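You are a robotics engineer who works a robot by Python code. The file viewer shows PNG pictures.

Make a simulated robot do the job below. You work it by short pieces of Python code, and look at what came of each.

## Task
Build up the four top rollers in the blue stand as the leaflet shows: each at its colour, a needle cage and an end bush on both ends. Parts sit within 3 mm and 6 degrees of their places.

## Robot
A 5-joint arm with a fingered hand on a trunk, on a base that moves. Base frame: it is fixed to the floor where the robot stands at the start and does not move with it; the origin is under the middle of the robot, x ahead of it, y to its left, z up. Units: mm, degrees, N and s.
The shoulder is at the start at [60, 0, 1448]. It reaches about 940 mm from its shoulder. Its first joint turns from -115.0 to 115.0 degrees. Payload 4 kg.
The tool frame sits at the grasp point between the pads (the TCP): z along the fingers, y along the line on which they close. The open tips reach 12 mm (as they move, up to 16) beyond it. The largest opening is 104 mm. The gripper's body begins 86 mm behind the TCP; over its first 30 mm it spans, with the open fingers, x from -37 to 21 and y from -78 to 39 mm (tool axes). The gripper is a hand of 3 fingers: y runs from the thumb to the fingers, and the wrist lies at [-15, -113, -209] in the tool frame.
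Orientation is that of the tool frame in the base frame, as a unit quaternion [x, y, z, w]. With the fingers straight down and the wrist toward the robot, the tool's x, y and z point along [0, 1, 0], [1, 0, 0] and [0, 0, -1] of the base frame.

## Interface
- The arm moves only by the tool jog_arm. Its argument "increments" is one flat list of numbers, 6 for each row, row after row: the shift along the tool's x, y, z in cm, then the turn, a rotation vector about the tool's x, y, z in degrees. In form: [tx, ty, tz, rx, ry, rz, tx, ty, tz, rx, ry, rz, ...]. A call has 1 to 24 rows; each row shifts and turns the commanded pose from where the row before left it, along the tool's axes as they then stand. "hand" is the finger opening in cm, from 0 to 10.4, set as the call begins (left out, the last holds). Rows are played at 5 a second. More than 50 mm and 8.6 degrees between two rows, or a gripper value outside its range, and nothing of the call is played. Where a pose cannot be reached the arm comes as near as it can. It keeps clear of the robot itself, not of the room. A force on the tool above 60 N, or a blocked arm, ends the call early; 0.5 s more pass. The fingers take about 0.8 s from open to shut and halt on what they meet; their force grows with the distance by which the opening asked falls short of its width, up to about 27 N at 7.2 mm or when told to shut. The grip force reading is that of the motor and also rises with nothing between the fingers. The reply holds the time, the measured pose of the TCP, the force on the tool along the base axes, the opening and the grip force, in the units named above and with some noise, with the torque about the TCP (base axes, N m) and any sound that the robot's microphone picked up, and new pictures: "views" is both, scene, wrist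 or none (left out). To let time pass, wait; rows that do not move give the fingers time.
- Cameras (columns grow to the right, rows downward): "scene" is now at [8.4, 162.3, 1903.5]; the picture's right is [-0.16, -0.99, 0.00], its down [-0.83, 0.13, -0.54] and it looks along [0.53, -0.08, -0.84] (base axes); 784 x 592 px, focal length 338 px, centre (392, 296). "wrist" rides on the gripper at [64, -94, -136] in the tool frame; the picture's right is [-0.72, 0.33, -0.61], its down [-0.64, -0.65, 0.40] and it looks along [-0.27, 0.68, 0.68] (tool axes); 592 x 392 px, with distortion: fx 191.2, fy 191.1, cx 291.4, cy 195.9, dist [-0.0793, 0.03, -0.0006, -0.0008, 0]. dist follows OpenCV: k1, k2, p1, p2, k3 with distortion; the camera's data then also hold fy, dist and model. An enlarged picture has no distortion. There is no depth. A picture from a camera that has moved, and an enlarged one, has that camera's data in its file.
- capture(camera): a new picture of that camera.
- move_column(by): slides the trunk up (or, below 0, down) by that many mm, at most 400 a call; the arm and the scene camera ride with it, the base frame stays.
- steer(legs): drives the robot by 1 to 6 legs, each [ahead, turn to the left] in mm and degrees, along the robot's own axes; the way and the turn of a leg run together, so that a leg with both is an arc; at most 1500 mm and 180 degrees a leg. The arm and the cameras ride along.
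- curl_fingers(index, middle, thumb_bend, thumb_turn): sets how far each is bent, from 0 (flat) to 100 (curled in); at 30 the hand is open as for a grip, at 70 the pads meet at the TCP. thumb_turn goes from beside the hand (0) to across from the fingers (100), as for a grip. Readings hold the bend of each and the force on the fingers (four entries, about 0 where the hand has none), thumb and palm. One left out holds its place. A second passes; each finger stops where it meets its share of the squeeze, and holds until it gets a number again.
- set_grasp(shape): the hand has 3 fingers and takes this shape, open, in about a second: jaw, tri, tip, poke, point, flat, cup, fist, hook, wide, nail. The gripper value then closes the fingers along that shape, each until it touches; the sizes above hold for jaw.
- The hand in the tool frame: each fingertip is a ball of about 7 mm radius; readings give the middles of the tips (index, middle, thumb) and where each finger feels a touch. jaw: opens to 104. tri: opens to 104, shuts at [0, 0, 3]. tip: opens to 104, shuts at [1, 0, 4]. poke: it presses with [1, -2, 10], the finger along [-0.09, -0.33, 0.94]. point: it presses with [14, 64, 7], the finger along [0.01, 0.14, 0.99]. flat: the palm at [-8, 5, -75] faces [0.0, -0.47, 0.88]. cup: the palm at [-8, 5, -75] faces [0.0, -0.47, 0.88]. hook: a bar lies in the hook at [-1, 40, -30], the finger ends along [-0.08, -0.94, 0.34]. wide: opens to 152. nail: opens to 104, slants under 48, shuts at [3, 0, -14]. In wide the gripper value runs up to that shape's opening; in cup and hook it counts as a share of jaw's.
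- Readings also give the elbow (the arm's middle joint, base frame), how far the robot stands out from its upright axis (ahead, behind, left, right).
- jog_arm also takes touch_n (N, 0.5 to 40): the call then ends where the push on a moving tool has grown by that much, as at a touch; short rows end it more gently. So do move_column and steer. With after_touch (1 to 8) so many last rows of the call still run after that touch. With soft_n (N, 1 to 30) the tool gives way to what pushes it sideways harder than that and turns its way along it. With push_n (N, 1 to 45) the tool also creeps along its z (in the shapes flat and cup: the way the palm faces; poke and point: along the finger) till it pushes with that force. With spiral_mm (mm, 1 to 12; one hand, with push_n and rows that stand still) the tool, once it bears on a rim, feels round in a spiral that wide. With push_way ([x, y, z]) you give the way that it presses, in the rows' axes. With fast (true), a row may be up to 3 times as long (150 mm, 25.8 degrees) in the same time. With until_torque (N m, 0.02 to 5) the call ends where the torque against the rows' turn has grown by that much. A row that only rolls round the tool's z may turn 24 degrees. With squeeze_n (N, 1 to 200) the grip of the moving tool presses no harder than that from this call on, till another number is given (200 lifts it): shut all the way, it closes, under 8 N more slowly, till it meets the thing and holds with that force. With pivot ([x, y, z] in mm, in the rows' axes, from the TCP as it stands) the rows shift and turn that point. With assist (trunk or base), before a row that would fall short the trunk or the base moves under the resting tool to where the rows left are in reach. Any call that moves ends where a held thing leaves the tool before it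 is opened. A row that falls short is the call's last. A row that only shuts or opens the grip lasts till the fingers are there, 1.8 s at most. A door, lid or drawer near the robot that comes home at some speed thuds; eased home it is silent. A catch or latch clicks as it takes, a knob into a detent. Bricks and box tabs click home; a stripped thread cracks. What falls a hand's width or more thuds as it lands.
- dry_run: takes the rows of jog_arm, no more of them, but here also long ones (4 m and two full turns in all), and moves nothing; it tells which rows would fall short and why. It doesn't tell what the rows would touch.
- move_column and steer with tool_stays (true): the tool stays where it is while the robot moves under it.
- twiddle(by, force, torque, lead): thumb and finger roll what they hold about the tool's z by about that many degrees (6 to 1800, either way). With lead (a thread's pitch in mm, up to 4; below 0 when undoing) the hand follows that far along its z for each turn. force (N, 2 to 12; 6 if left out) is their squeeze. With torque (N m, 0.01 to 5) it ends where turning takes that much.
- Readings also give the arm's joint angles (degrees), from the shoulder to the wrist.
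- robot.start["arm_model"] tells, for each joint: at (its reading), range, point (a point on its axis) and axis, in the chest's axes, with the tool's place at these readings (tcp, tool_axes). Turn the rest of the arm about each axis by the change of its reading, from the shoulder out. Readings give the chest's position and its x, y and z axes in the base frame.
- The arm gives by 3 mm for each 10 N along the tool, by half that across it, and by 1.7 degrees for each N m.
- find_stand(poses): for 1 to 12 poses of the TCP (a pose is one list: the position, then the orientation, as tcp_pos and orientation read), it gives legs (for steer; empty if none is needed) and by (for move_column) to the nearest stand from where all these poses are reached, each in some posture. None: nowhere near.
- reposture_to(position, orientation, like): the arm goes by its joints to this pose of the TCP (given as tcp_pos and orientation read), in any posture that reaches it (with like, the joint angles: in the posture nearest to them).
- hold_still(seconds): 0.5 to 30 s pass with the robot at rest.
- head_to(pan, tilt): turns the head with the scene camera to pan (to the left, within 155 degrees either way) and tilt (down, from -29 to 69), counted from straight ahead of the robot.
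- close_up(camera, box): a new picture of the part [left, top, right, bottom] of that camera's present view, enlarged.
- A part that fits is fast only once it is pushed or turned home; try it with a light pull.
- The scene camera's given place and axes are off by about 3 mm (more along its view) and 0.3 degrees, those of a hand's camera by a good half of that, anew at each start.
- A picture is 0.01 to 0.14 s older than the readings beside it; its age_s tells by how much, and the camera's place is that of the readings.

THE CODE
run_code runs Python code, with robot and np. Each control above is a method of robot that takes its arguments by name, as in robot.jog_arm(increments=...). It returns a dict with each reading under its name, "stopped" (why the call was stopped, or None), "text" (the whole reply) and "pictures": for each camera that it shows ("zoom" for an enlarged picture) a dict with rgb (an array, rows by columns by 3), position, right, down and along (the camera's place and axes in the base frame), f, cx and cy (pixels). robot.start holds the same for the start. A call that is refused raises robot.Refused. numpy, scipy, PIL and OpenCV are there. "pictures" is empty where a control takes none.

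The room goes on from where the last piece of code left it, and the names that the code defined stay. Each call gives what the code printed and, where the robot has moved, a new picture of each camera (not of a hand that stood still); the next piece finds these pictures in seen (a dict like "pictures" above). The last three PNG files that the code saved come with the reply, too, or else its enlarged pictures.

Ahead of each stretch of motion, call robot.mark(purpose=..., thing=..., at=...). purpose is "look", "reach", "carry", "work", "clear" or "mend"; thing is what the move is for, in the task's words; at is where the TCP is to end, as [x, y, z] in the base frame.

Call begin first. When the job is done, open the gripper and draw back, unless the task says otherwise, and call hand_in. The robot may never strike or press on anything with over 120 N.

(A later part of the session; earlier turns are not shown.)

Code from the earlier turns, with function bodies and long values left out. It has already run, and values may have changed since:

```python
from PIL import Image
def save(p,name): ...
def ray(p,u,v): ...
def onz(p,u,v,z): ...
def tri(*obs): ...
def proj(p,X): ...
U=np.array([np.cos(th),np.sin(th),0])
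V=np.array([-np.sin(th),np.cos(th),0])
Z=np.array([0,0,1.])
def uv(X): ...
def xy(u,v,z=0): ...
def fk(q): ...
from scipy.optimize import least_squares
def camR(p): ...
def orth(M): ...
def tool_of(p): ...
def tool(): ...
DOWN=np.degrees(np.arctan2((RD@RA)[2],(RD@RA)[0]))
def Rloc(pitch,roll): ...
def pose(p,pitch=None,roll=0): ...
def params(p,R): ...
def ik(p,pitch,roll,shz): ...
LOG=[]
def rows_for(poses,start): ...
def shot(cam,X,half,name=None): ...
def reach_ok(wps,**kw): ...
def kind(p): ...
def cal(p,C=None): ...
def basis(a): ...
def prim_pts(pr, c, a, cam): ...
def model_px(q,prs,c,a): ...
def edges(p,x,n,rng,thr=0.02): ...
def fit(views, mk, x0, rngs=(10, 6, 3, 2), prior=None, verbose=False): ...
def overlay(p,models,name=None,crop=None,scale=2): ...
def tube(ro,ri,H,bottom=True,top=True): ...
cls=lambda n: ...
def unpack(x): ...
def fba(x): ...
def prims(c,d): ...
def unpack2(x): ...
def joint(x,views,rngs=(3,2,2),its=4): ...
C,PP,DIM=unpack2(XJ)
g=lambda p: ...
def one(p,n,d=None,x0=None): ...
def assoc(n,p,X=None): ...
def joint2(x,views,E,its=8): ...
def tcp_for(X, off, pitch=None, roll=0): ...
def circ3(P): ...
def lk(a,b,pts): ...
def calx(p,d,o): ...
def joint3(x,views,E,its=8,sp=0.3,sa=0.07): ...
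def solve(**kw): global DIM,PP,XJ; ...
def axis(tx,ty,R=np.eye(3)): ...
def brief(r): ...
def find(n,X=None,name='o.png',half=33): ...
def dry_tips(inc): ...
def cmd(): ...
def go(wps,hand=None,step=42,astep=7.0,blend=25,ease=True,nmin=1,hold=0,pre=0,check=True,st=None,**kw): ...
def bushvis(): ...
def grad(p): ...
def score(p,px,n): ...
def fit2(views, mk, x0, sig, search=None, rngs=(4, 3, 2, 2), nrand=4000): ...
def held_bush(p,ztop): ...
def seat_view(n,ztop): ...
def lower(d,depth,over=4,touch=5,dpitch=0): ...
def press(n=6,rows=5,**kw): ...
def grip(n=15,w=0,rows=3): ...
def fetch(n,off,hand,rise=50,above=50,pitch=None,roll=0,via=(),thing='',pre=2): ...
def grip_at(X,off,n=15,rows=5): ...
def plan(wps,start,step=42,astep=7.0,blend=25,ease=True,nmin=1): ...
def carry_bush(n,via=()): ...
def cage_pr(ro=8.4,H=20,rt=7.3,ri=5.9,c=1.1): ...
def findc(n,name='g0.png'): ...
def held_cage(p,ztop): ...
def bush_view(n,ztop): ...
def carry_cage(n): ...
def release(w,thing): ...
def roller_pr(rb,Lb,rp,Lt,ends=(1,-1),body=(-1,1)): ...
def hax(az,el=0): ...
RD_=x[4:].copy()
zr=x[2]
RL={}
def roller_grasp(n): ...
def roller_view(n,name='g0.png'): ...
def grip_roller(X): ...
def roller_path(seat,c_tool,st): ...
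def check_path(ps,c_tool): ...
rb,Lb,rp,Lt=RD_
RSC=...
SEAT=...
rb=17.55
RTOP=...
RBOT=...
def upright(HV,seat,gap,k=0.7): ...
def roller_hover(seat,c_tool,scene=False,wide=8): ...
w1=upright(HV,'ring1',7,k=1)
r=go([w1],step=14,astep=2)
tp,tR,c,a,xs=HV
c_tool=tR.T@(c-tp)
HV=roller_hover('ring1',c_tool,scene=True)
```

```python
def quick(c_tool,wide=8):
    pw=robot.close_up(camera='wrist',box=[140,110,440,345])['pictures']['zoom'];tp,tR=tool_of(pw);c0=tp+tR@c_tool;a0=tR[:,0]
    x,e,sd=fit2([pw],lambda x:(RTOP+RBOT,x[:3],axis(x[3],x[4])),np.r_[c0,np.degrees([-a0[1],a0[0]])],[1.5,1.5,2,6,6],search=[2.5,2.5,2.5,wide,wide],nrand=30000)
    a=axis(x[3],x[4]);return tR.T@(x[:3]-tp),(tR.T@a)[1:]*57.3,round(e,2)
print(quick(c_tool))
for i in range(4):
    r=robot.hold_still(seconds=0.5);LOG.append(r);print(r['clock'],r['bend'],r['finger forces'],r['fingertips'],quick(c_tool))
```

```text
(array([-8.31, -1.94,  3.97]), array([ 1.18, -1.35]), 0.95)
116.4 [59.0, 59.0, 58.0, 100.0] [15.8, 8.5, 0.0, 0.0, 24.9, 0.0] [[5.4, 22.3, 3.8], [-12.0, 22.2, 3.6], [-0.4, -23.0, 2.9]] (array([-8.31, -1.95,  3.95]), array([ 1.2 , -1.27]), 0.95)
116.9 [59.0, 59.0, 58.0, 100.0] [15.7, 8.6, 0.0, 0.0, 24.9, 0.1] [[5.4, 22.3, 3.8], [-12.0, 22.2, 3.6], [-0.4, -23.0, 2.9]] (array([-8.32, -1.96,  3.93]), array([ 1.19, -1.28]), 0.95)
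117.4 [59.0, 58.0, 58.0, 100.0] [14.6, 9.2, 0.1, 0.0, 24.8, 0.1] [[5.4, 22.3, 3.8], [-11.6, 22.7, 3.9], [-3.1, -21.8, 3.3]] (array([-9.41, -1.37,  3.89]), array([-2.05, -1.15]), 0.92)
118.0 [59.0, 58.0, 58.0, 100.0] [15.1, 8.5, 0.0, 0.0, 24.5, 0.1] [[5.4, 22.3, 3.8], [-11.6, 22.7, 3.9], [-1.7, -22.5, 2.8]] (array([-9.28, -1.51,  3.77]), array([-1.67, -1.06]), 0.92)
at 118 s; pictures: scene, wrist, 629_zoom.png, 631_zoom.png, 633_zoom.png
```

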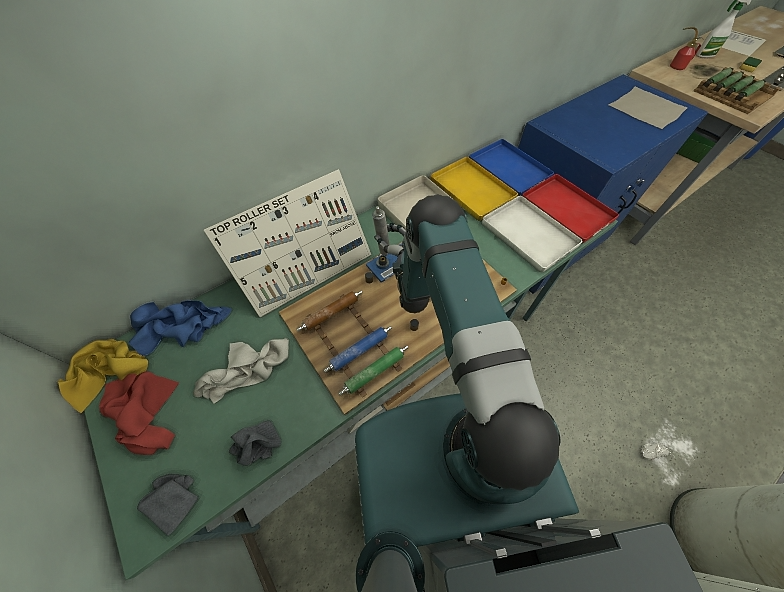

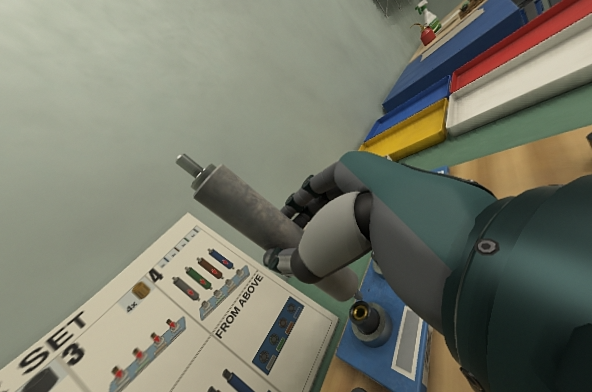

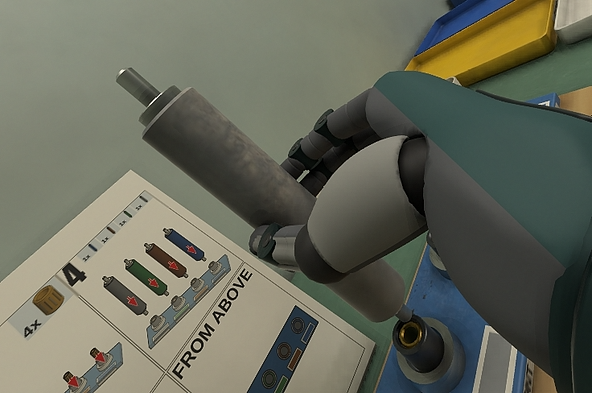

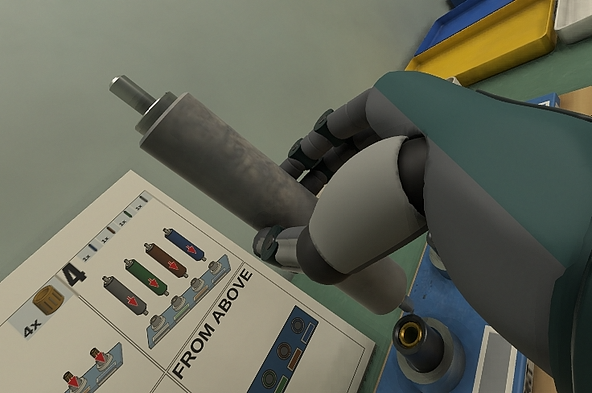

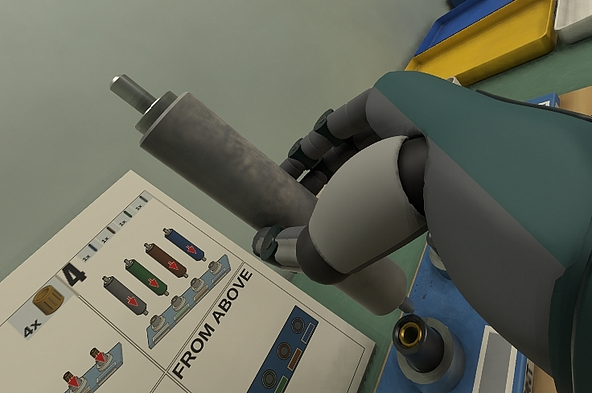

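```python
robot.mark(purpose='mend',thing='grey top roller (steady the grip)',at=list(tool()[0]))
r=robot.jog_arm(increments=[0.]*12,squeeze_n=17);LOG.append(r);print(r['clock'],r['bend'],r['finger forces'],r['fingertips'],r['force'],quick(c_tool))
for i in range(4):
    r=robot.hold_still(seconds=0.5);LOG.append(r);print(r['clock'],r['bend'],r['finger forces'],r['fingertips'],r['force'],quick(c_tool))
save(robot.capture(camera='wrist')['pictures']['wrist'],'w.png')
```

```text
118.8 [59.0, 58.0, 58.0, 100.0] [11.2, 5.7, 0.1, 0.0, 17.6, 0.1] [[5.4, 22.3, 3.8], [-11.9, 22.3, 3.8], [-1.2, -22.8, 2.8]] [-0.4, 0.7, -7.9] (array([-8.76, -1.8 ,  4.01]), array([-0.69, -1.56]), 0.95)
119.3 [59.0, 58.0, 58.0, 100.0] [9.6, 4.7, 0.0, 0.0, 15.3, 0.0] [[5.3, 20.6, 4.4], [-10.8, 21.6, 4.5], [-2.2, -23.0, 3.6]] [0.1, -0.8, -8.4] (array([-8.84, -2.01,  4.01]), array([-1.29, -1.9 ]), 0.95)
119.8 [59.0, 58.0, 58.0, 100.0] [9.2, 4.8, 0.0, 0.1, 14.9, 0.0] [[4.4, 22.2, 4.1], [-10.8, 21.6, 4.5], [-1.0, -23.2, 2.8]] [-0.7, 0.1, -7.8] (array([-8.84, -1.98,  4.  ]), array([-1.  , -1.58]), 0.95)
120.3 [59.0, 58.0, 58.0, 100.0] [9.3, 4.8, 0.1, 0.1, 15.0, 0.1] [[4.4, 22.2, 4.1], [-12.2, 21.7, 4.3], [-1.0, -23.2, 2.8]] [-0.8, 0.2, -8.6] (array([-8.74, -2.08,  3.98]), array([-0.38, -0.99]), 0.92)
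120.8 [59.0, 58.0, 58.0, 100.0] [9.3, 4.7, 0.1, 0.0, 14.9, 0.0] [[4.4, 22.2, 4.1], [-12.2, 21.7, 4.3], [-1.0, -23.2, 2.8]] [-0.2, 0.5, -7.6] (array([-8.72, -2.06,  4.01]), array([-0.39, -1.14]), 0.93)
at 121 s; pictures: scene, wrist, w.png
```

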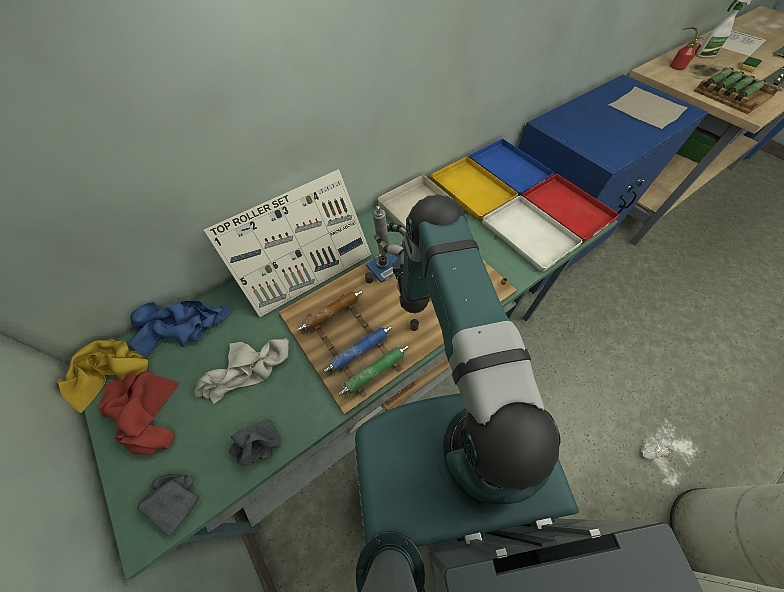

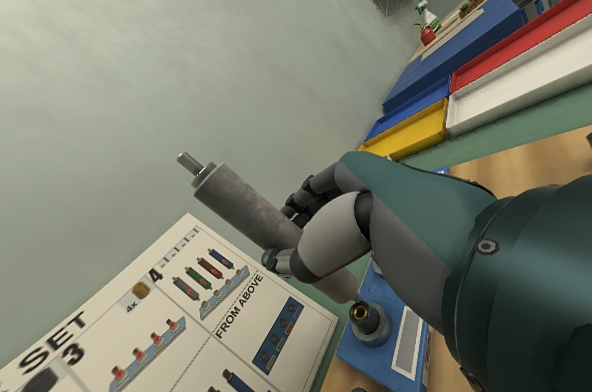

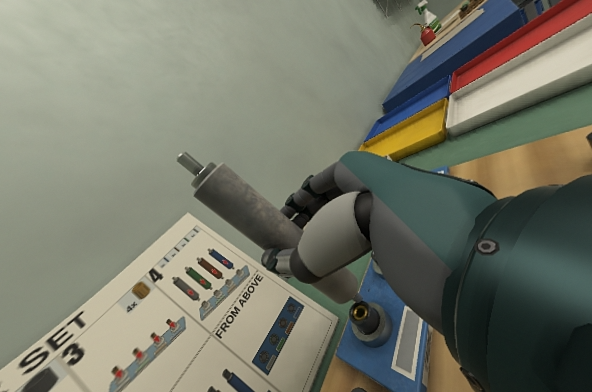

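```python
HV=roller_hover('ring1',np.array([-8.7,-2,4.]),wide=4)
tp,tR,c,a,xs=HV;c_tool=tR.T@(c-tp)
w1=upright(HV,'ring1',4.5,k=1);print(uv(w1[0]),w1[1:])
robot.mark(purpose='carry',thing='grey top roller into the grey seat',at=list(w1[0]-Z*22))
r=go([w1],step=14,astep=2);print(r['bend'],r['finger forces'],r['fingertips'])
HV=roller_hover('ring1',c_tool,wide=4)
```

```text
roller centre in tool [-8.67 -1.98  3.87] axis in tool [-0.49 -1.19] tilt uv [-1.17  5.67] inl 0.95
seat [ 706.33 -126.86  886.9 ] [1.07 0.82 0.56] inl 0.73
tip [ 708.69 -138.89  908.71] to go [-2.35 12.02 -5.62]
[ 702.13 -130.53 1029.17] (np.float64(-1.2456729572198004), np.float64(89.67520210614595))
stop:  | uvz [ 703.56 -129.83 1031.01] pitch -1.30 roll 89.36 | F [0.8, 0.3, -8.4] w 29.5 ff 16.7
   > touch: [[5.6, 16.9, 3.8], [-11.8, 16.9, 4.0], [-1.2, -17.8, 3.1]]
   vs aim [1.42 0.7  1.84]
[59.0, 58.0, 58.0, 100.0] [9.6, 5.2, 0.0, 0.1, 14.7, 0.0] [[4.4, 22.2, 4.1], [-12.2, 21.7, 4.3], [-1.0, -23.2, 2.8]]
roller centre in tool [-8.66 -1.96  3.77] axis in tool [-0.43 -1.23] tilt uv [0.14 0.21] inl 0.85
seat [ 707.73 -126.6   887.27] [2.47 1.09 0.94] inl 0.72
tip [ 706.27 -127.48  908.87] to go [ 1.46  0.88 -5.4 ]
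at 122 s; pictures: scene, wrist, o.png
```

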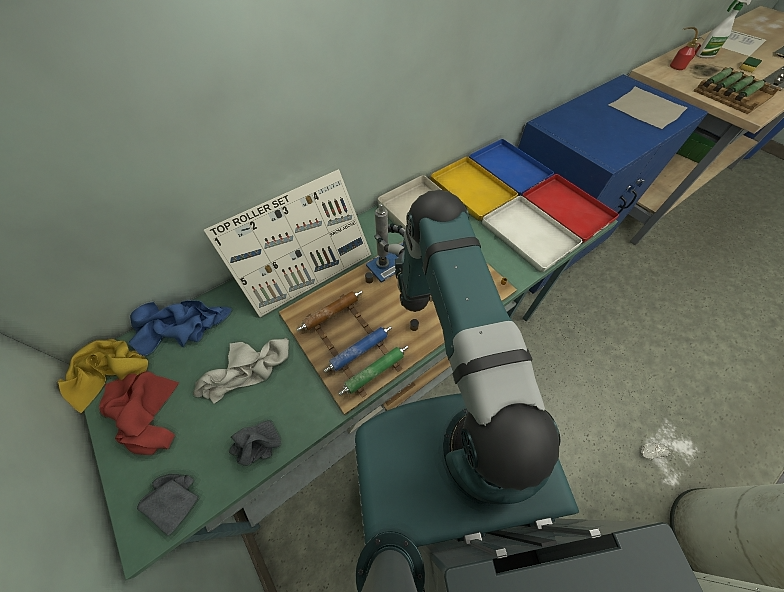

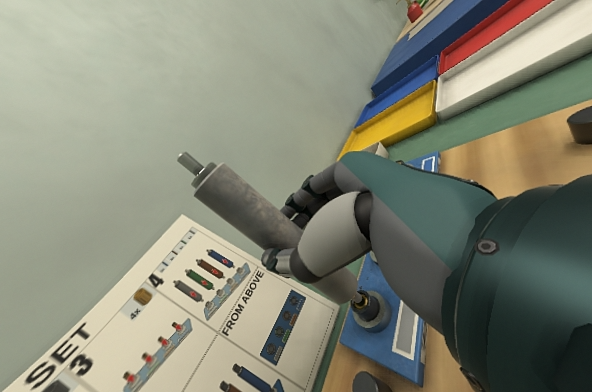

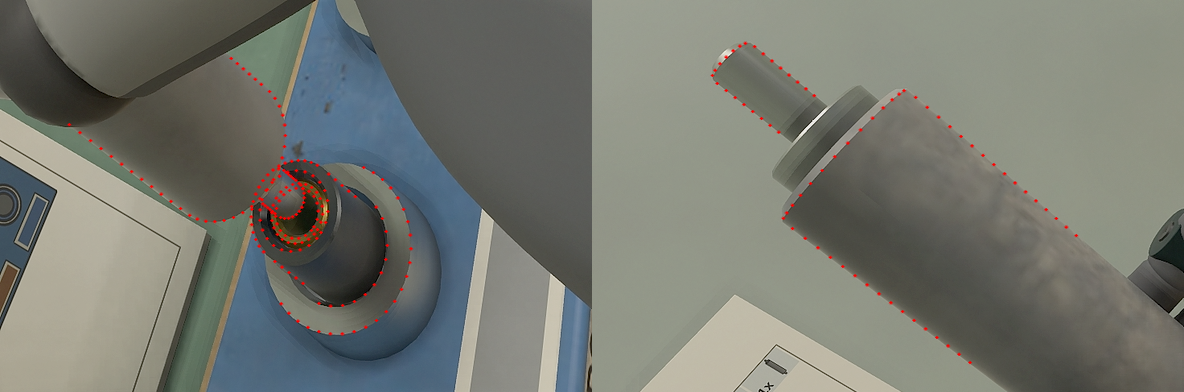

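```python
def lower_roller(HV,seat,touch=6):
    tp,tR,c,a,xs=HV;d=xs+Z*16.2-(c-a*Lt);st=cmd();pi0,ro0,_=params(*st);T=st[0]+d+U*0.2
    r=go([(T+Z*min(3,-d[2]*0.6),pi0,ro0),(T-Z*22,pi0,ro0)],step=4,blend=1.5,ease=False,touch_n=touch,st=st)
    sunk=(tp[2]+d[2])-tool()[0][2];print('pin sunk %.1f'%sunk,r['finger forces'],r['moment']);return sunk
sunk=lower_roller(HV,'ring1')
HV=roller_hover('ring1',c_tool,wide=4,scene=True)
```

```text
stop: stopped in row 7: the force on the tool changed by as much as was aske | uvz [ 703.44 -130.68 1007.55] pitch -1.19 roll 89.73 | F [0.5, 0.3, -5.9] w 29.6 ff 17.0
   > touch: [[5.3, 18.0, 4.4], [-11.0, 17.3, 2.8], [0.7, -18.5, 3.0]]
   vs aim [-0.35 -0.89  5.88]
pin sunk 18.1 [9.9, 5.3, 0.0, 0.0, 15.0, 0.1] [-0.09, 0.0, 0.0]
roller centre in tool [-8.03 -2.09  3.57] axis in tool [-0.08 -1.14] tilt uv [ 0.07 -0.41] inl 0.68
seat [ 706.24 -127.83  887.27] [ 0.98 -0.14  0.93] inl 0.34
tip [ 706.13 -126.98  886.08] to go [ 0.11 -0.84 17.39]
scene: centre diff [-0.06  0.03 -0.04] tilt [ 0.86 -0.62] tip [ 704.51 -126.53  886.05] 0.71875
scene seat [ 705.3  -127.49  886.34] 0.3880597014925373
at 125 s; pictures: scene, wrist, o.png, o2.png
```

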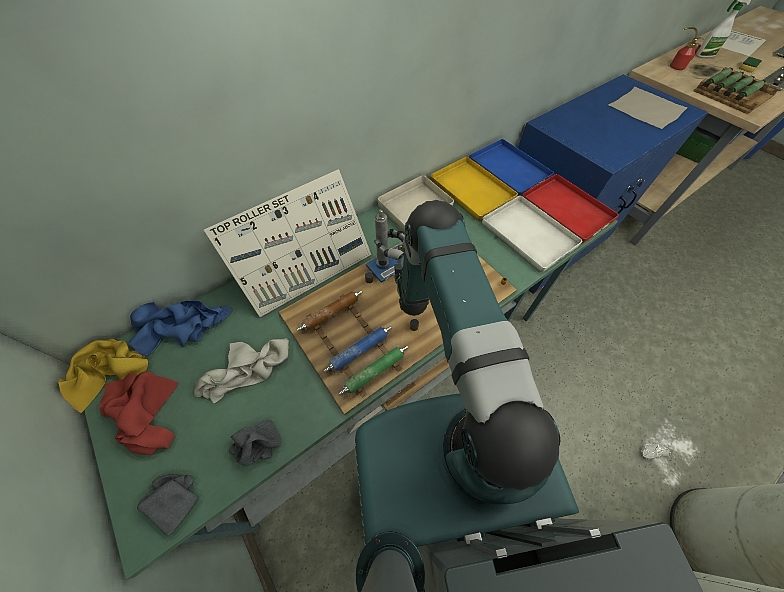

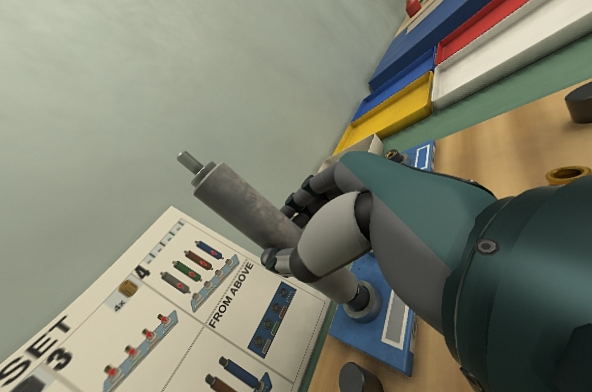

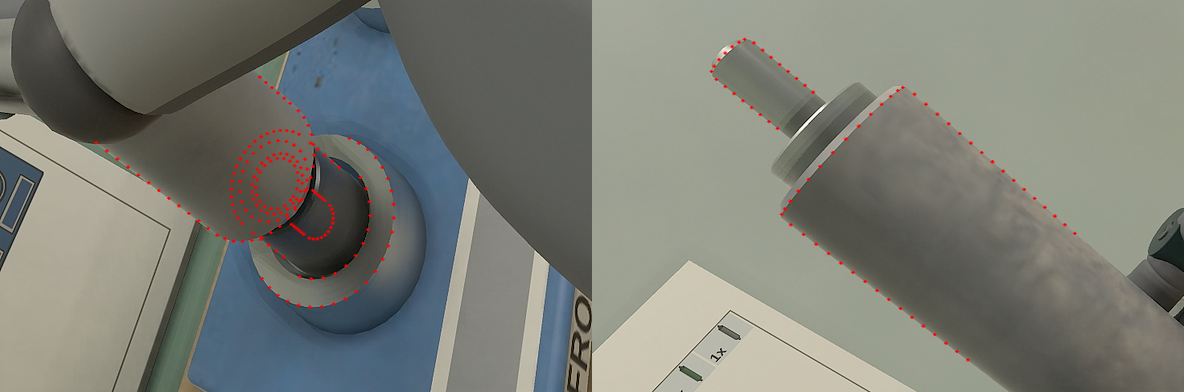

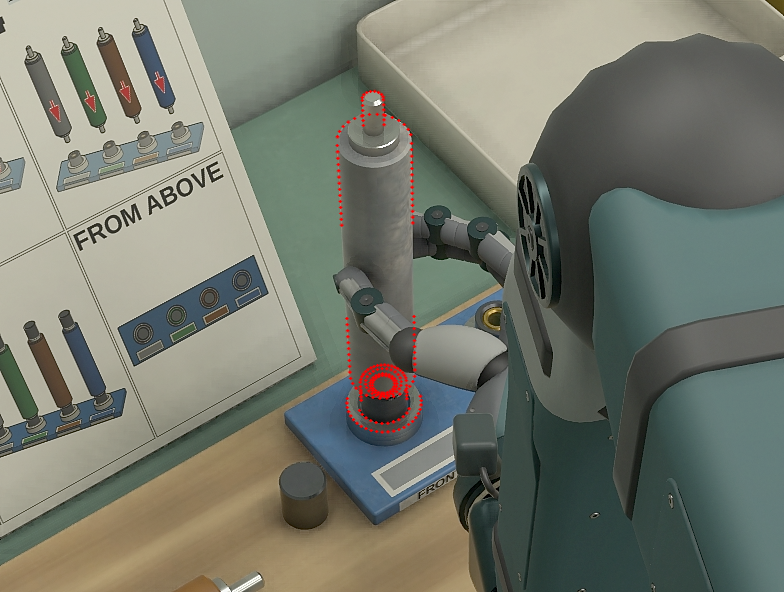

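```python
J0=shot('wrist',PP['ring1']+Z*22,33,'j0.png')
r=release(58,'grey top roller')
J1=shot('wrist',PP['ring1']+Z*22,33,'j1.png')
HV=roller_hover('ring1',c_tool,wide=4,scene=False)
```

```text
stop:  | uvz [ 704.13 -130.58 1007.41] pitch -1.17 roll 89.73 | F [-0.6, -0.3, 0.5] w 57.6 ff 0.0
   > mean force: [0.04, -0.05, -0.99]
roller centre in tool [-8.05 -3.37  2.41] axis in tool [-0.71 -1.16] tilt uv [-0.12  0.2 ] inl 0.76
seat [ 706.27 -127.81  887.24] [ 1.01 -0.12  0.9 ] inl 0.34
tip [ 705.77 -127.11  885.94] to go [ 0.5  -0.69 17.49]
at 126 s; pictures: scene, wrist, j0.png, j1.png, o.png
```

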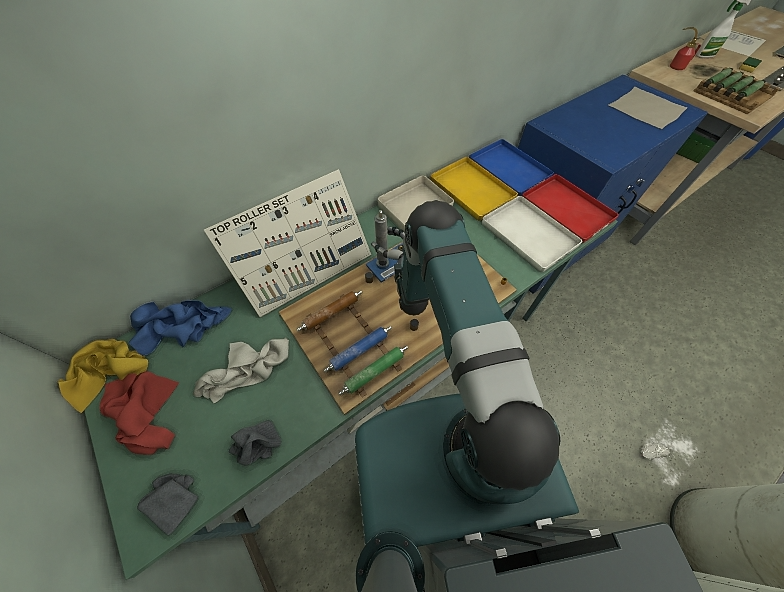

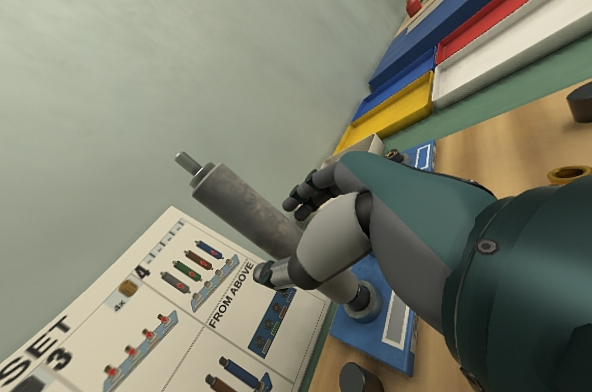

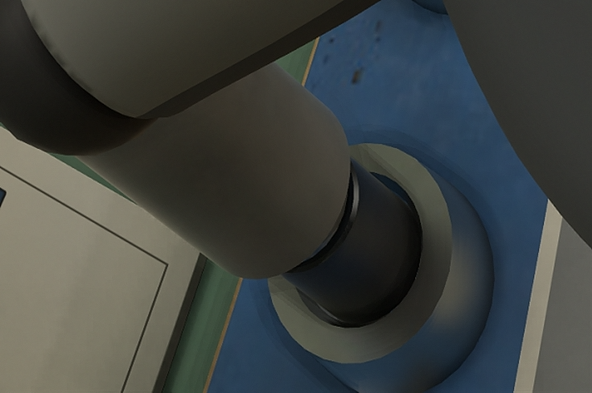

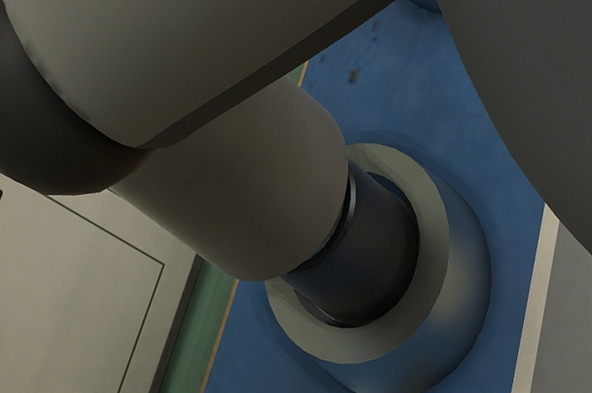

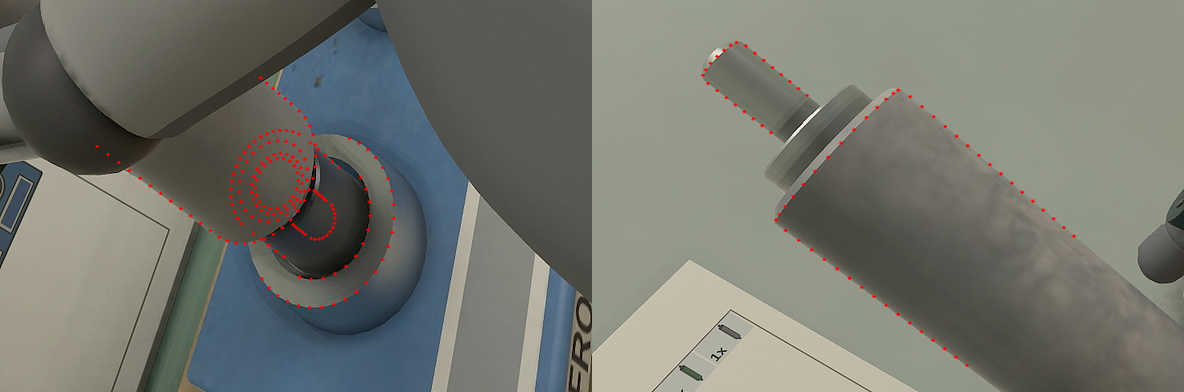

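```python
def roller_grasp(n): return xy(RL[n][0]+0.5,108.8,zr+1.6)
def to_roller(n,dry=False):
    st=cmd();p,R=st;pi0,ro0,_=params(p,R);G=roller_grasp(n);g=uv(G);b=p-R[:,2]*85+Z*5;h=uv(b)
    mid=xy(max(500,min(570,0.5*(h[0]+g[0]))),0.45*h[1]+0.55*g[1],1015)
    wps=[(b,pi0,ro0),(mid,DOWN*0.55,40),(G+Z*62+U*(10 if n=='green' else 0),DOWN,0),(G,DOWN,0)]
    ps=plan(wps,st,step=47,astep=8.2,blend=28);print(len(ps));return wps,ps,st
def run_ps(ps,st,split=None,**kw):
    chunks=[ps] if len(ps)<=24 else [ps[:split],ps[split:]]
    for i,ch in enumerate(chunks):
        inc=rows_for(ch,st);t=robot.dry_run(increments=inc)['text'].split('\n')[0];assert 'every row' in t,t
        r=robot.jog_arm(increments=inc,**kw);LOG.append(r);st=ch[-1]
    brief(r);print('   vs aim',uv(tool()[0]-ps[-1][0]));return r
wps,ps,st=to_roller('green')
print(np.round([np.r_[uv(p),params(p,R)[:2]] for p,R in ps]).astype(int))
print(robot.dry_run(increments=rows_for(ps[::2]+[ps[-1]],st))['text'])
```

```text
21
[[ 691 -132 1005   -1   90]
 [ 661 -139 1008   -1   90]
 [ 617 -141 1011   -3   87]
 [ 602 -121 1012   -7   80]
 [ 587 -102 1012  -10   73]
 [ 573  -82 1013  -14   66]
 [ 560  -63 1013  -18   60]
 [ 546  -45 1014  -22   53]
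 [ 533  -26 1014  -25   47]
 [ 519   -8 1014  -29   40]
 [ 506    9 1006  -33   34]
 [ 492   26  996  -36   28]
 [ 479   43  987  -39   23]
 [ 466   59  978  -43   17]
 [ 453   75  969  -46   12]
 [ 441   90  961  -49    7]
 [ 429  105  949  -52    1]
 [ 421  109  919  -53    0]
 [ 418  109  900  -53    0]
 [ 416  109  891  -53    0]
 [ 416  109  888  -53    0]]
would fall short: row 8, 9 (row 8: joint 3 at its end (1 is at the shoulder); short by 38.0 mm and 13.0 degrees; another posture of the arm reaches the last pose; with assist the robot looks for a place from which the rows are in reach)
fingertips at the last pose, as now bent (base frame): [[305.0, 352.0, 884.0], [315.0, 338.0, 884.0], [247.0, 306.0, 885.0]]
at 126 s; pictures: scene, wrist
```

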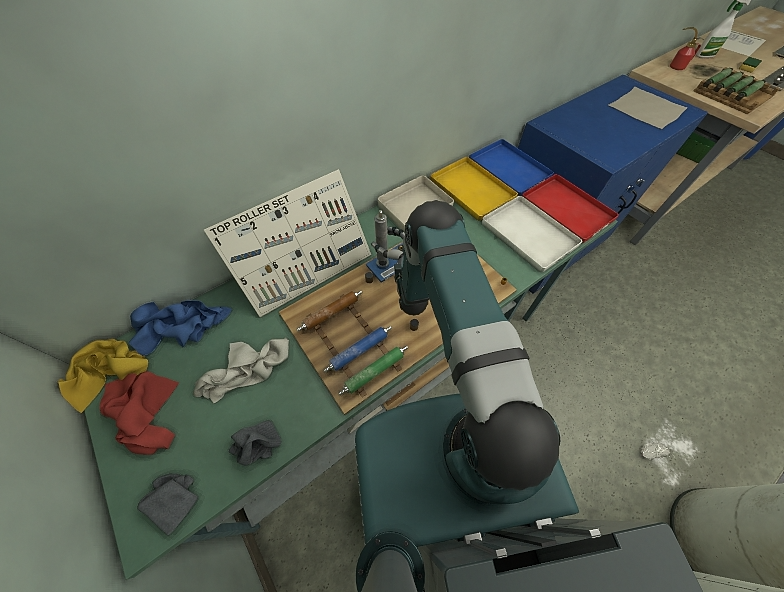

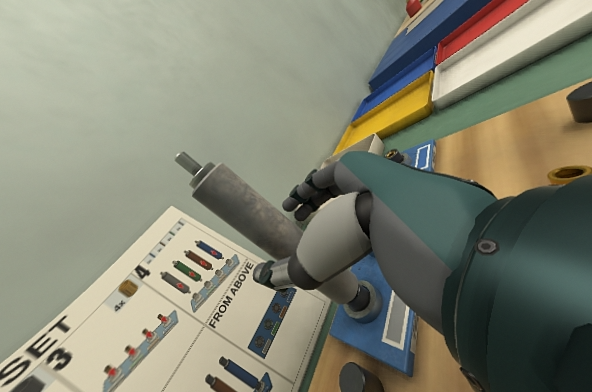

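```python
def to_roller(n):
    st=cmd();p,R=st;pi0,ro0,_=params(p,R);G=roller_grasp(n);g=uv(G);b=p-R[:,2]*85+Z*5;h=uv(b)
    if n=='green':
        wps=[(b,pi0,ro0),(xy(545,0.4*h[1]+0.6*g[1],985),DOWN*0.62,34),(G+Z*48+U*16,DOWN,0),(G,DOWN,0)]
    else:
        wps=[(b,pi0,ro0),(xy(560,0.45*h[1]+0.55*g[1],1000),DOWN*0.55,40),(G+Z*60,DOWN,0),(G,DOWN,0)]
    ps=plan(wps,st,step=47,astep=8.2,blend=25);print(len(ps));return wps,ps,st
wps,ps,st=to_roller('green')
print(np.round([np.r_[uv(p),params(p,R)[:2],ik(p,*params(p,R)[:2],1317)[0]] for p,R in ps[8:]]).astype(int))
robot.mark(purpose='reach',thing='green top roller',at=list(ps[-1][0]))
r=run_ps(ps,st,hand=5.4)
X=roller_view('green')
```

```text
21
[[564 -33 991 -25  48  -7  60 133 -77  48]
 [556 -15 989 -29  42  -9  57 135 -73  42]
 [547   1 985 -32  36 -11  55 136 -69  36]
 [530  19 979 -35  30 -13  53 138 -66  30]
 [511  37 970 -39  24 -15  53 140 -64  24]
 [492  54 962 -42  18 -17  52 142 -62  18]
 [474  70 954 -45  13 -20  52 143 -60  13]
 [457  86 947 -49   8 -22  52 144 -58   8]
 [440 101 939 -52   2 -25  52 145 -56   2]
 [426 109 917 -53   0 -26  57 144 -58   0]
 [420 109 900 -53   0 -26  61 143 -61   0]
 [417 109 891 -53   0 -26  63 142 -62   0]
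 [416 109 888 -53   0 -26  64 142 -62   0]]
stop:  | uvz [416.9  107.41 888.07] pitch -52.81 roll 0.02 | F [-0.1, -0.2, -0.6] w 54.0 ff 0.1
   vs aim [ 1.09 -1.39  0.09]
green [416.5  106.12 884.18] [ 1.2 -1.6 -2.2] in tool [-1.3  -0.39  3.88] inl 0.80 [0.29 0.25 0.41]
at 131 s; pictures: scene, wrist, g0.png
```

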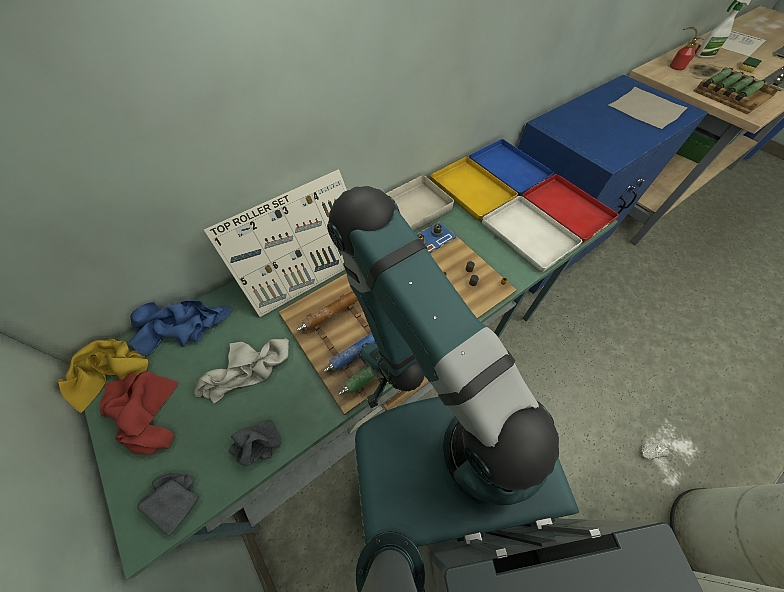

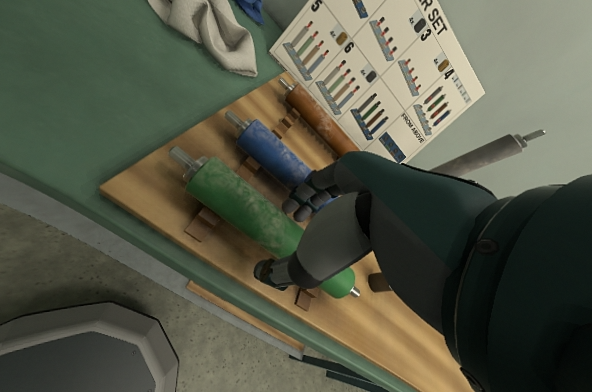

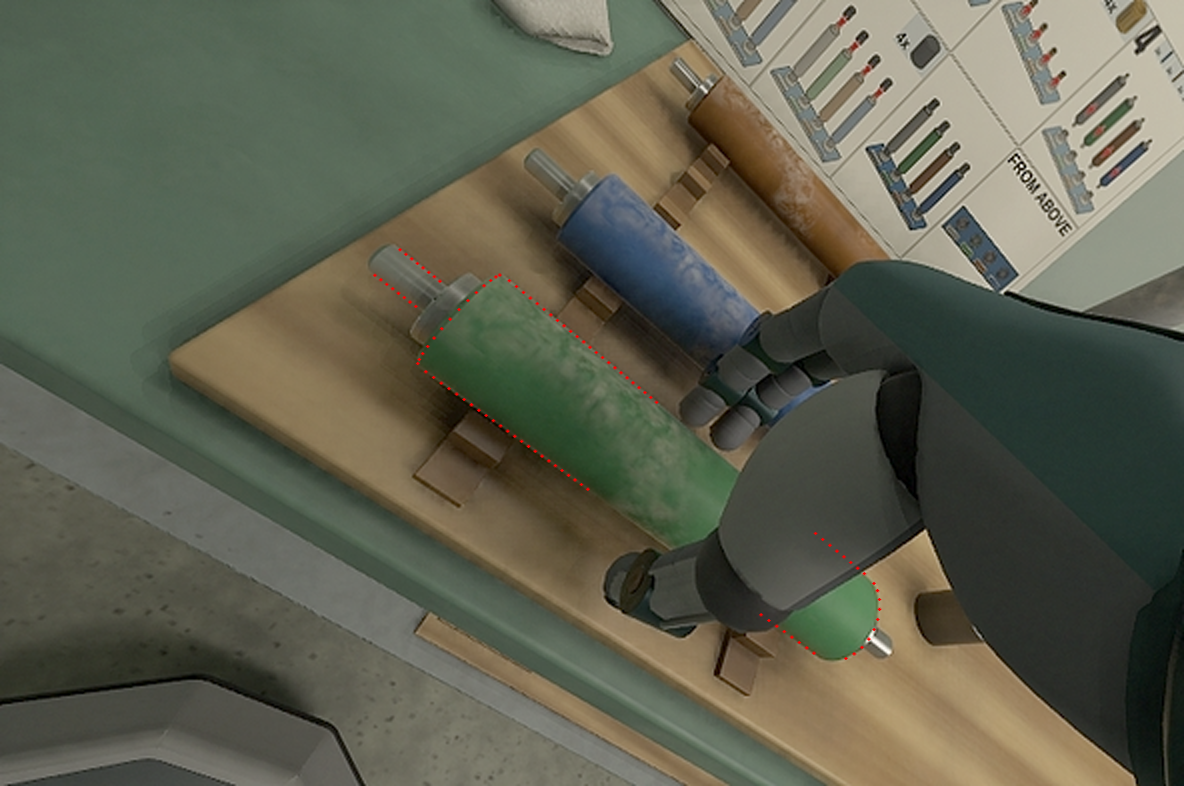

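```python
RD_[0]=17.55
r=grip(18,rows=3);X=roller_view('green')
tp,tR=tool();c_tool=tR.T@(X-tp);st=cmd()
def roller_path(n,seat,c_tool,st,gap=16):
    p,R=st;tip=np.asarray(c_tool)+[-113.4,0,0]
    Hh=tcp_for(PP[seat]+Z*(16.2+gap),tip,0,90);h=uv(Hh);u0=uv(p)[0]
    first={'green':[(p+Z*46+U*6,DOWN,0),(p+Z*76+U*62-V*25,DOWN*0.9,6)],'blue':[(p+Z*60+U*8,DOWN,0)],'brown':[(p+Z*55-U*12,DOWN,0)]}[n]
    return first+[(xy(560,0.55*uv(p)[1]+0.45*h[1],1030),DOWN*0.5,45),(xy(595,h[1]+15,h[2]+16),0,90),(Hh+Z*8-U*25,0,90),(Hh,0,90)]
wps=roller_path('green','ring2',c_tool,st);ps=plan(wps,st,step=47,astep=8.2,blend=35);print(len(ps))
print(np.c_[check_path(ps,c_tool),np.round([ik(p,*params(p,R)[:2],1317)[0] for p,R in ps]).astype(int)])
print(robot.dry_run(increments=rows_for(ps[:24],st))['text'])
```

```text
stop:  | uvz [417.51 107.63 887.73] pitch -52.76 roll 0.04 | F [1.7, 1.4, -0.3] w 29.8 ff 17.3
   > mean force: [0.91, 0.48, 0.04]
   > touch: [[6.1, 18.2, 4.1], [-11.2, 17.9, 4.0], [-0.5, -18.3, 2.9]]
   tips [[5.3, 22.3, 4.0], [-11.4, 23.1, 3.8], [-0.4, -23.5, 3.4]] [12.1, 6.5, 0.1, 0.0, 16.5, 0.0]
green [415.66 105.89 885.  ] [ 0.35 -1.83 -1.38] in tool [-1.77 -1.83  2.73] inl 0.80 [0.28 0.27 0.48]
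22
[[ 414   -6  899  417  221  899  304   95 1111  -27   61  143  -61    0]
 [ 421   -8  926  427  218  928  310   94 1138  -26   55  146  -58    1]
 [ 445  -22  946  472  203  957  332   82 1156  -23   50  144  -55    4]
 [ 457  -36  954  508  183  979  342   70 1161  -21   48  143  -55    9]
 [ 458  -48  954  531  162  996  343   59 1161  -18   48  143  -58   15]
 [ 460  -58  955  552  140 1015  343   48 1161  -16   48  142  -61   20]
 [ 465  -68  955  572  116 1034  345   37 1159  -13   48  142  -63   26]
 [ 473  -77  954  590   90 1054  347   26 1157  -11   49  141  -66   32]
 [ 483  -86  954  605   63 1074  350   16 1153   -9   49  139  -68   38]
 [ 495  -95  954  618   34 1094  354    5 1148   -7   51  138  -71   44]
 [ 504 -105  949  624    4 1108  354   -6 1137   -5   53  136  -75   50]
 [ 514 -116  943  625  -27 1120  354  -18 1122   -3   56  134  -79   56]
 [ 525 -129  938  623  -59 1130  355  -30 1107   -1   58  131  -83   62]
 [ 539 -142  934  620  -90 1140  358  -42 1091    1   61  128  -87   68]
 [ 556 -156  932  615 -122 1149  362  -56 1074    3   64  124  -90   75]
 [ 573 -171  932  608 -153 1155  369  -71 1057    5   67  120  -92   81]
 [ 598 -189  933  605 -185 1160  382  -89 1039    6   70  114  -94   88]
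 [ 644 -201  930  644 -201 1157  424 -107 1030    5   73  106  -88   90]
 [ 676 -206  926  676 -206 1153  453 -117 1026    4   74   99  -83   90]
 [ 693 -208  922  693 -208 1149  470 -121 1022    3   75   96  -81   90]
 [ 702 -208  920  702 -208 1146  478 -122 1020    3   76   94  -80   90]
 [ 705 -208  919  705 -208 1145  481 -123 1019    3   76   93  -79   90]]
every row is in reach
fingertips at the last pose, as now bent (base frame): [[714.0, 217.0, 1040.0], [715.0, 216.0, 1023.0], [683.0, 250.0, 1034.0]]
at 133 s; pictures: scene, wrist, g0.png
```

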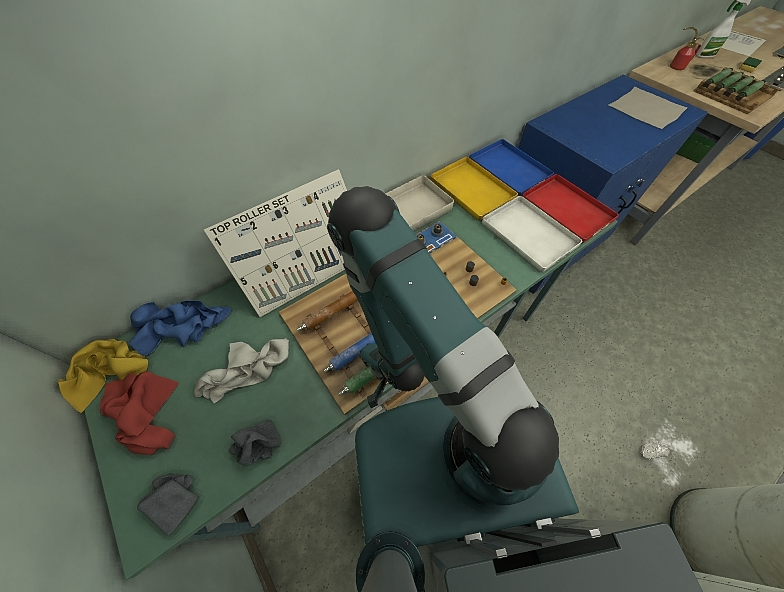

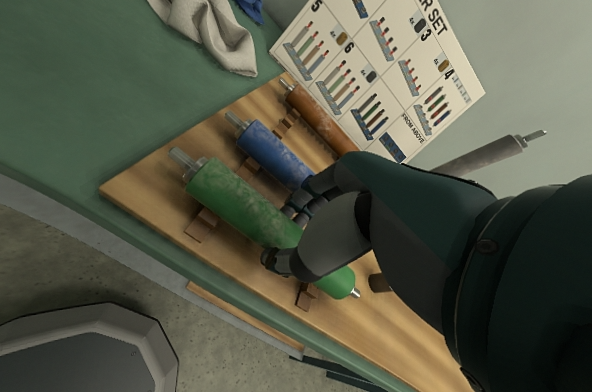

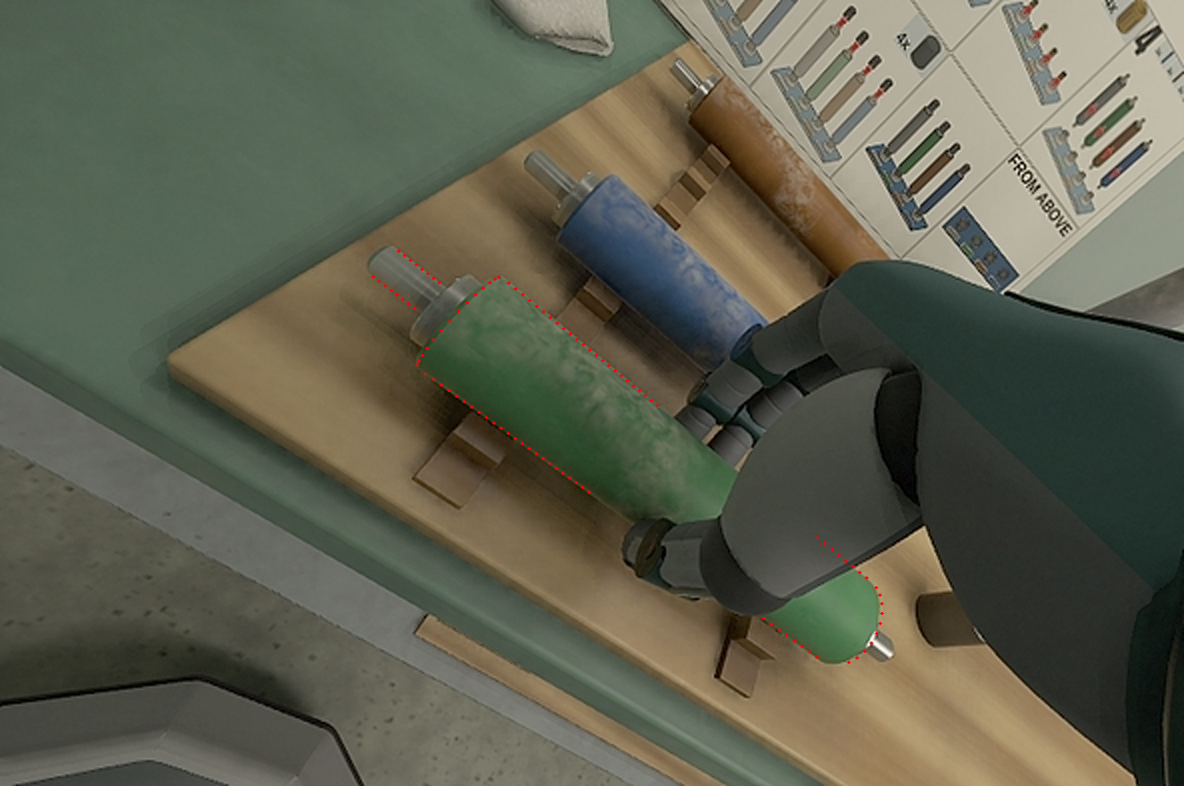

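```python
robot.mark(purpose='carry',thing='green top roller into the green seat',at=list(ps[-1][0]-Z*34))
r=run_ps(ps,st);print(r['finger forces'],r['fingertips'])
HV=roller_hover('ring2',c_tool,wide=8,scene=True)
```

```text
stop:  | uvz [ 703.68 -210.61 1034.96] pitch -0.18 roll 89.84 | F [0.4, -0.5, -9.0] w 28.0 ff 17.9
   > touch: [[5.3, 15.8, 3.6], [-11.0, 16.5, 4.1], [-0.6, -18.4, 4.0]]
   vs aim [ 0.94 -0.9   1.25]
[11.6, 5.1, 0.0, 0.0, 16.4, 0.1] [[5.4, 20.1, 3.5], [-9.9, 21.7, 3.8], [0.3, -24.0, 2.4]]
roller centre in tool [-3.31 -3.44  4.89] axis in tool [-0.78  1.59] tilt uv [1.72 1.02] inl 0.85
seat [ 707.2  -206.04  887.83] [1.97 1.53 1.49] inl 0.63
tip [ 704.7  -208.63  918.31] to go [  2.5    2.59 -14.27]
scene: centre diff [-1.14 -1.14 -0.01] tilt [2.55 0.76] tip [ 701.92 -209.27  918.35] 0.8229166666666666
scene seat [ 705.25 -207.39  886.34] 0.6865671641791045
at 138 s; pictures: scene, wrist, o.png, o2.png
```

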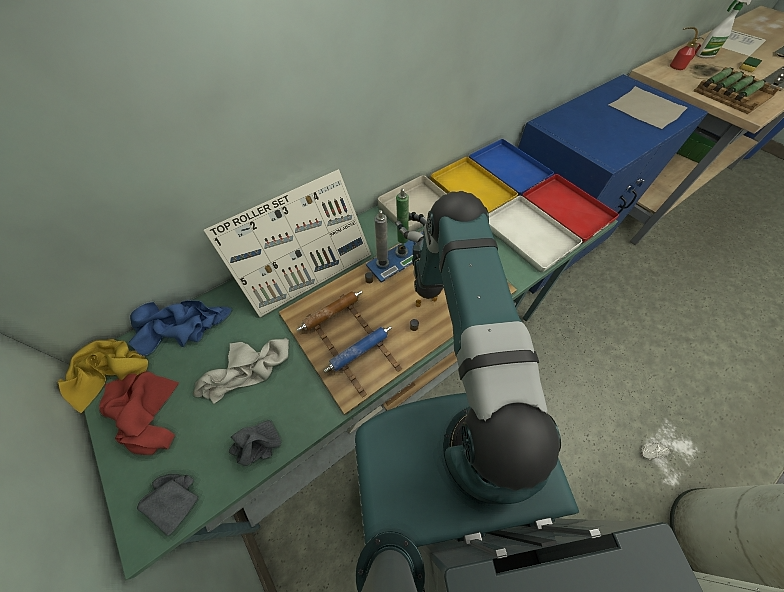

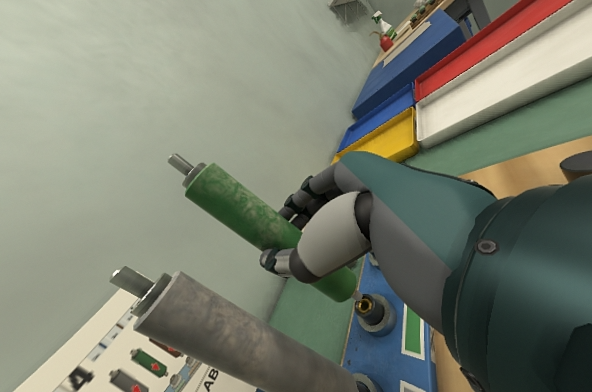

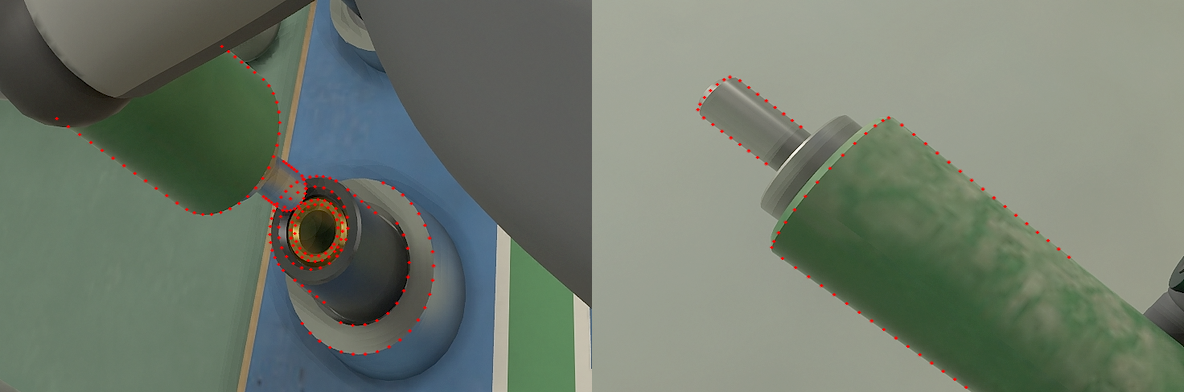

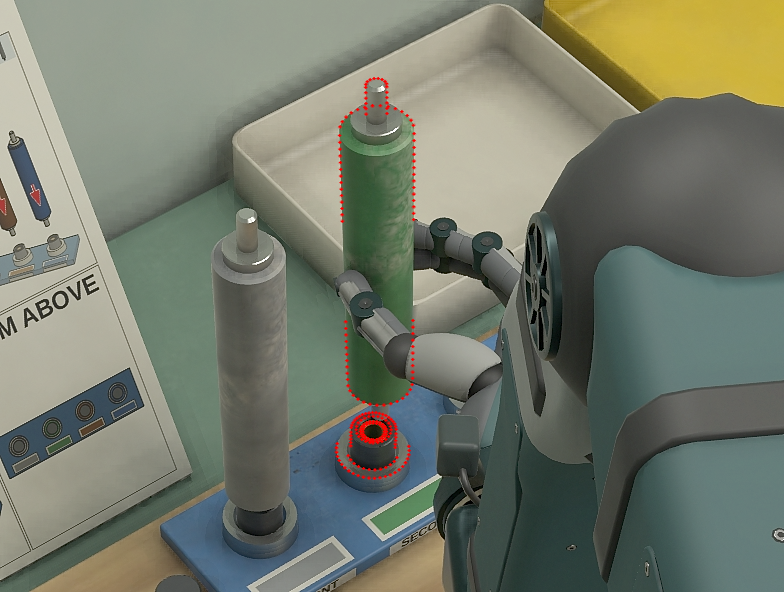

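```python
def align_roller(HV,seat):
    global c_tool
    tp,tR,c,a,xs=HV;c_tool=tR.T@(c-tp)
    w1=upright(HV,seat,4.0,k=1);w1=(w1[0]+xy(1.1,0.8,0),w1[1],w1[2])
    r=go([w1],step=14,astep=2);print(r['finger forces'],r['fingertips'])
    HV=roller_hover(seat,c_tool,wide=4);tp,tR,c,a,xs=HV;d=xs+Z*16.2-(c-a*Lt)
    return HV,np.hypot(*d[:2])<3 and np.degrees(np.arccos(a[2]))<2 and d[2]<-2.5
HV,ok=align_roller(HV,'ring2')
if ok:
    sunk=lower_roller(HV,'ring2')
    HV=roller_hover('ring2',c_tool,wide=4)
```

```text
stop:  | uvz [ 701.66 -211.91 1026.63] pitch 0.72 roll 91.72 | F [-0.1, 0.0, -9.0] w 28.0 ff 17.7
   > touch: [[5.2, 15.9, 4.3], [-10.4, 16.3, 3.4], [-0.6, -19.1, 4.3]]
   vs aim [-0.14 -1.1   3.58]
[11.7, 5.0, 0.0, 0.0, 16.4, 0.0] [[5.4, 20.1, 3.5], [-9.9, 21.7, 3.8], [0.3, -24.0, 2.4]]
roller centre in tool [-3.32 -3.63  4.55] axis in tool [-0.7   1.86] tilt uv [ 0.28 -0.2 ] inl 0.85
seat [ 706.77 -207.61  888.54] [ 1.54 -0.04  2.2 ] inl 0.70
tip [ 705.27 -207.29  910.11] to go [ 1.49 -0.32 -5.36]
stop: stopped in row 7: the force on the tool changed by as much as was aske | uvz [ 703.12 -210.91 1001.98] pitch 0.73 roll 91.71 | F [0.1, -0.2, -4.5] w 28.0 ff 18.3
   > touch: [[5.9, 15.7, 4.0], [-11.5, 15.9, 4.5], [1.5, -19.0, 4.2]]
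   vs aim [-0.24 -0.1   6.28]
pin sunk 19.3 [11.7, 5.2, 0.0, 0.1, 16.5, 0.1] [-0.09, 0.02, 0.01]
roller centre in tool [-2.87 -3.72  4.48] axis in tool [-0.69  1.73] tilt uv [ 0.14 -0.21] inl 0.66
seat [ 707.25 -206.63  886.37] [2.02 0.94 0.03] inl 0.40
tip [ 706.92 -206.2   885.89] to go [ 0.32 -0.42 16.67]
at 141 s; pictures: scene, wrist, o.png
```

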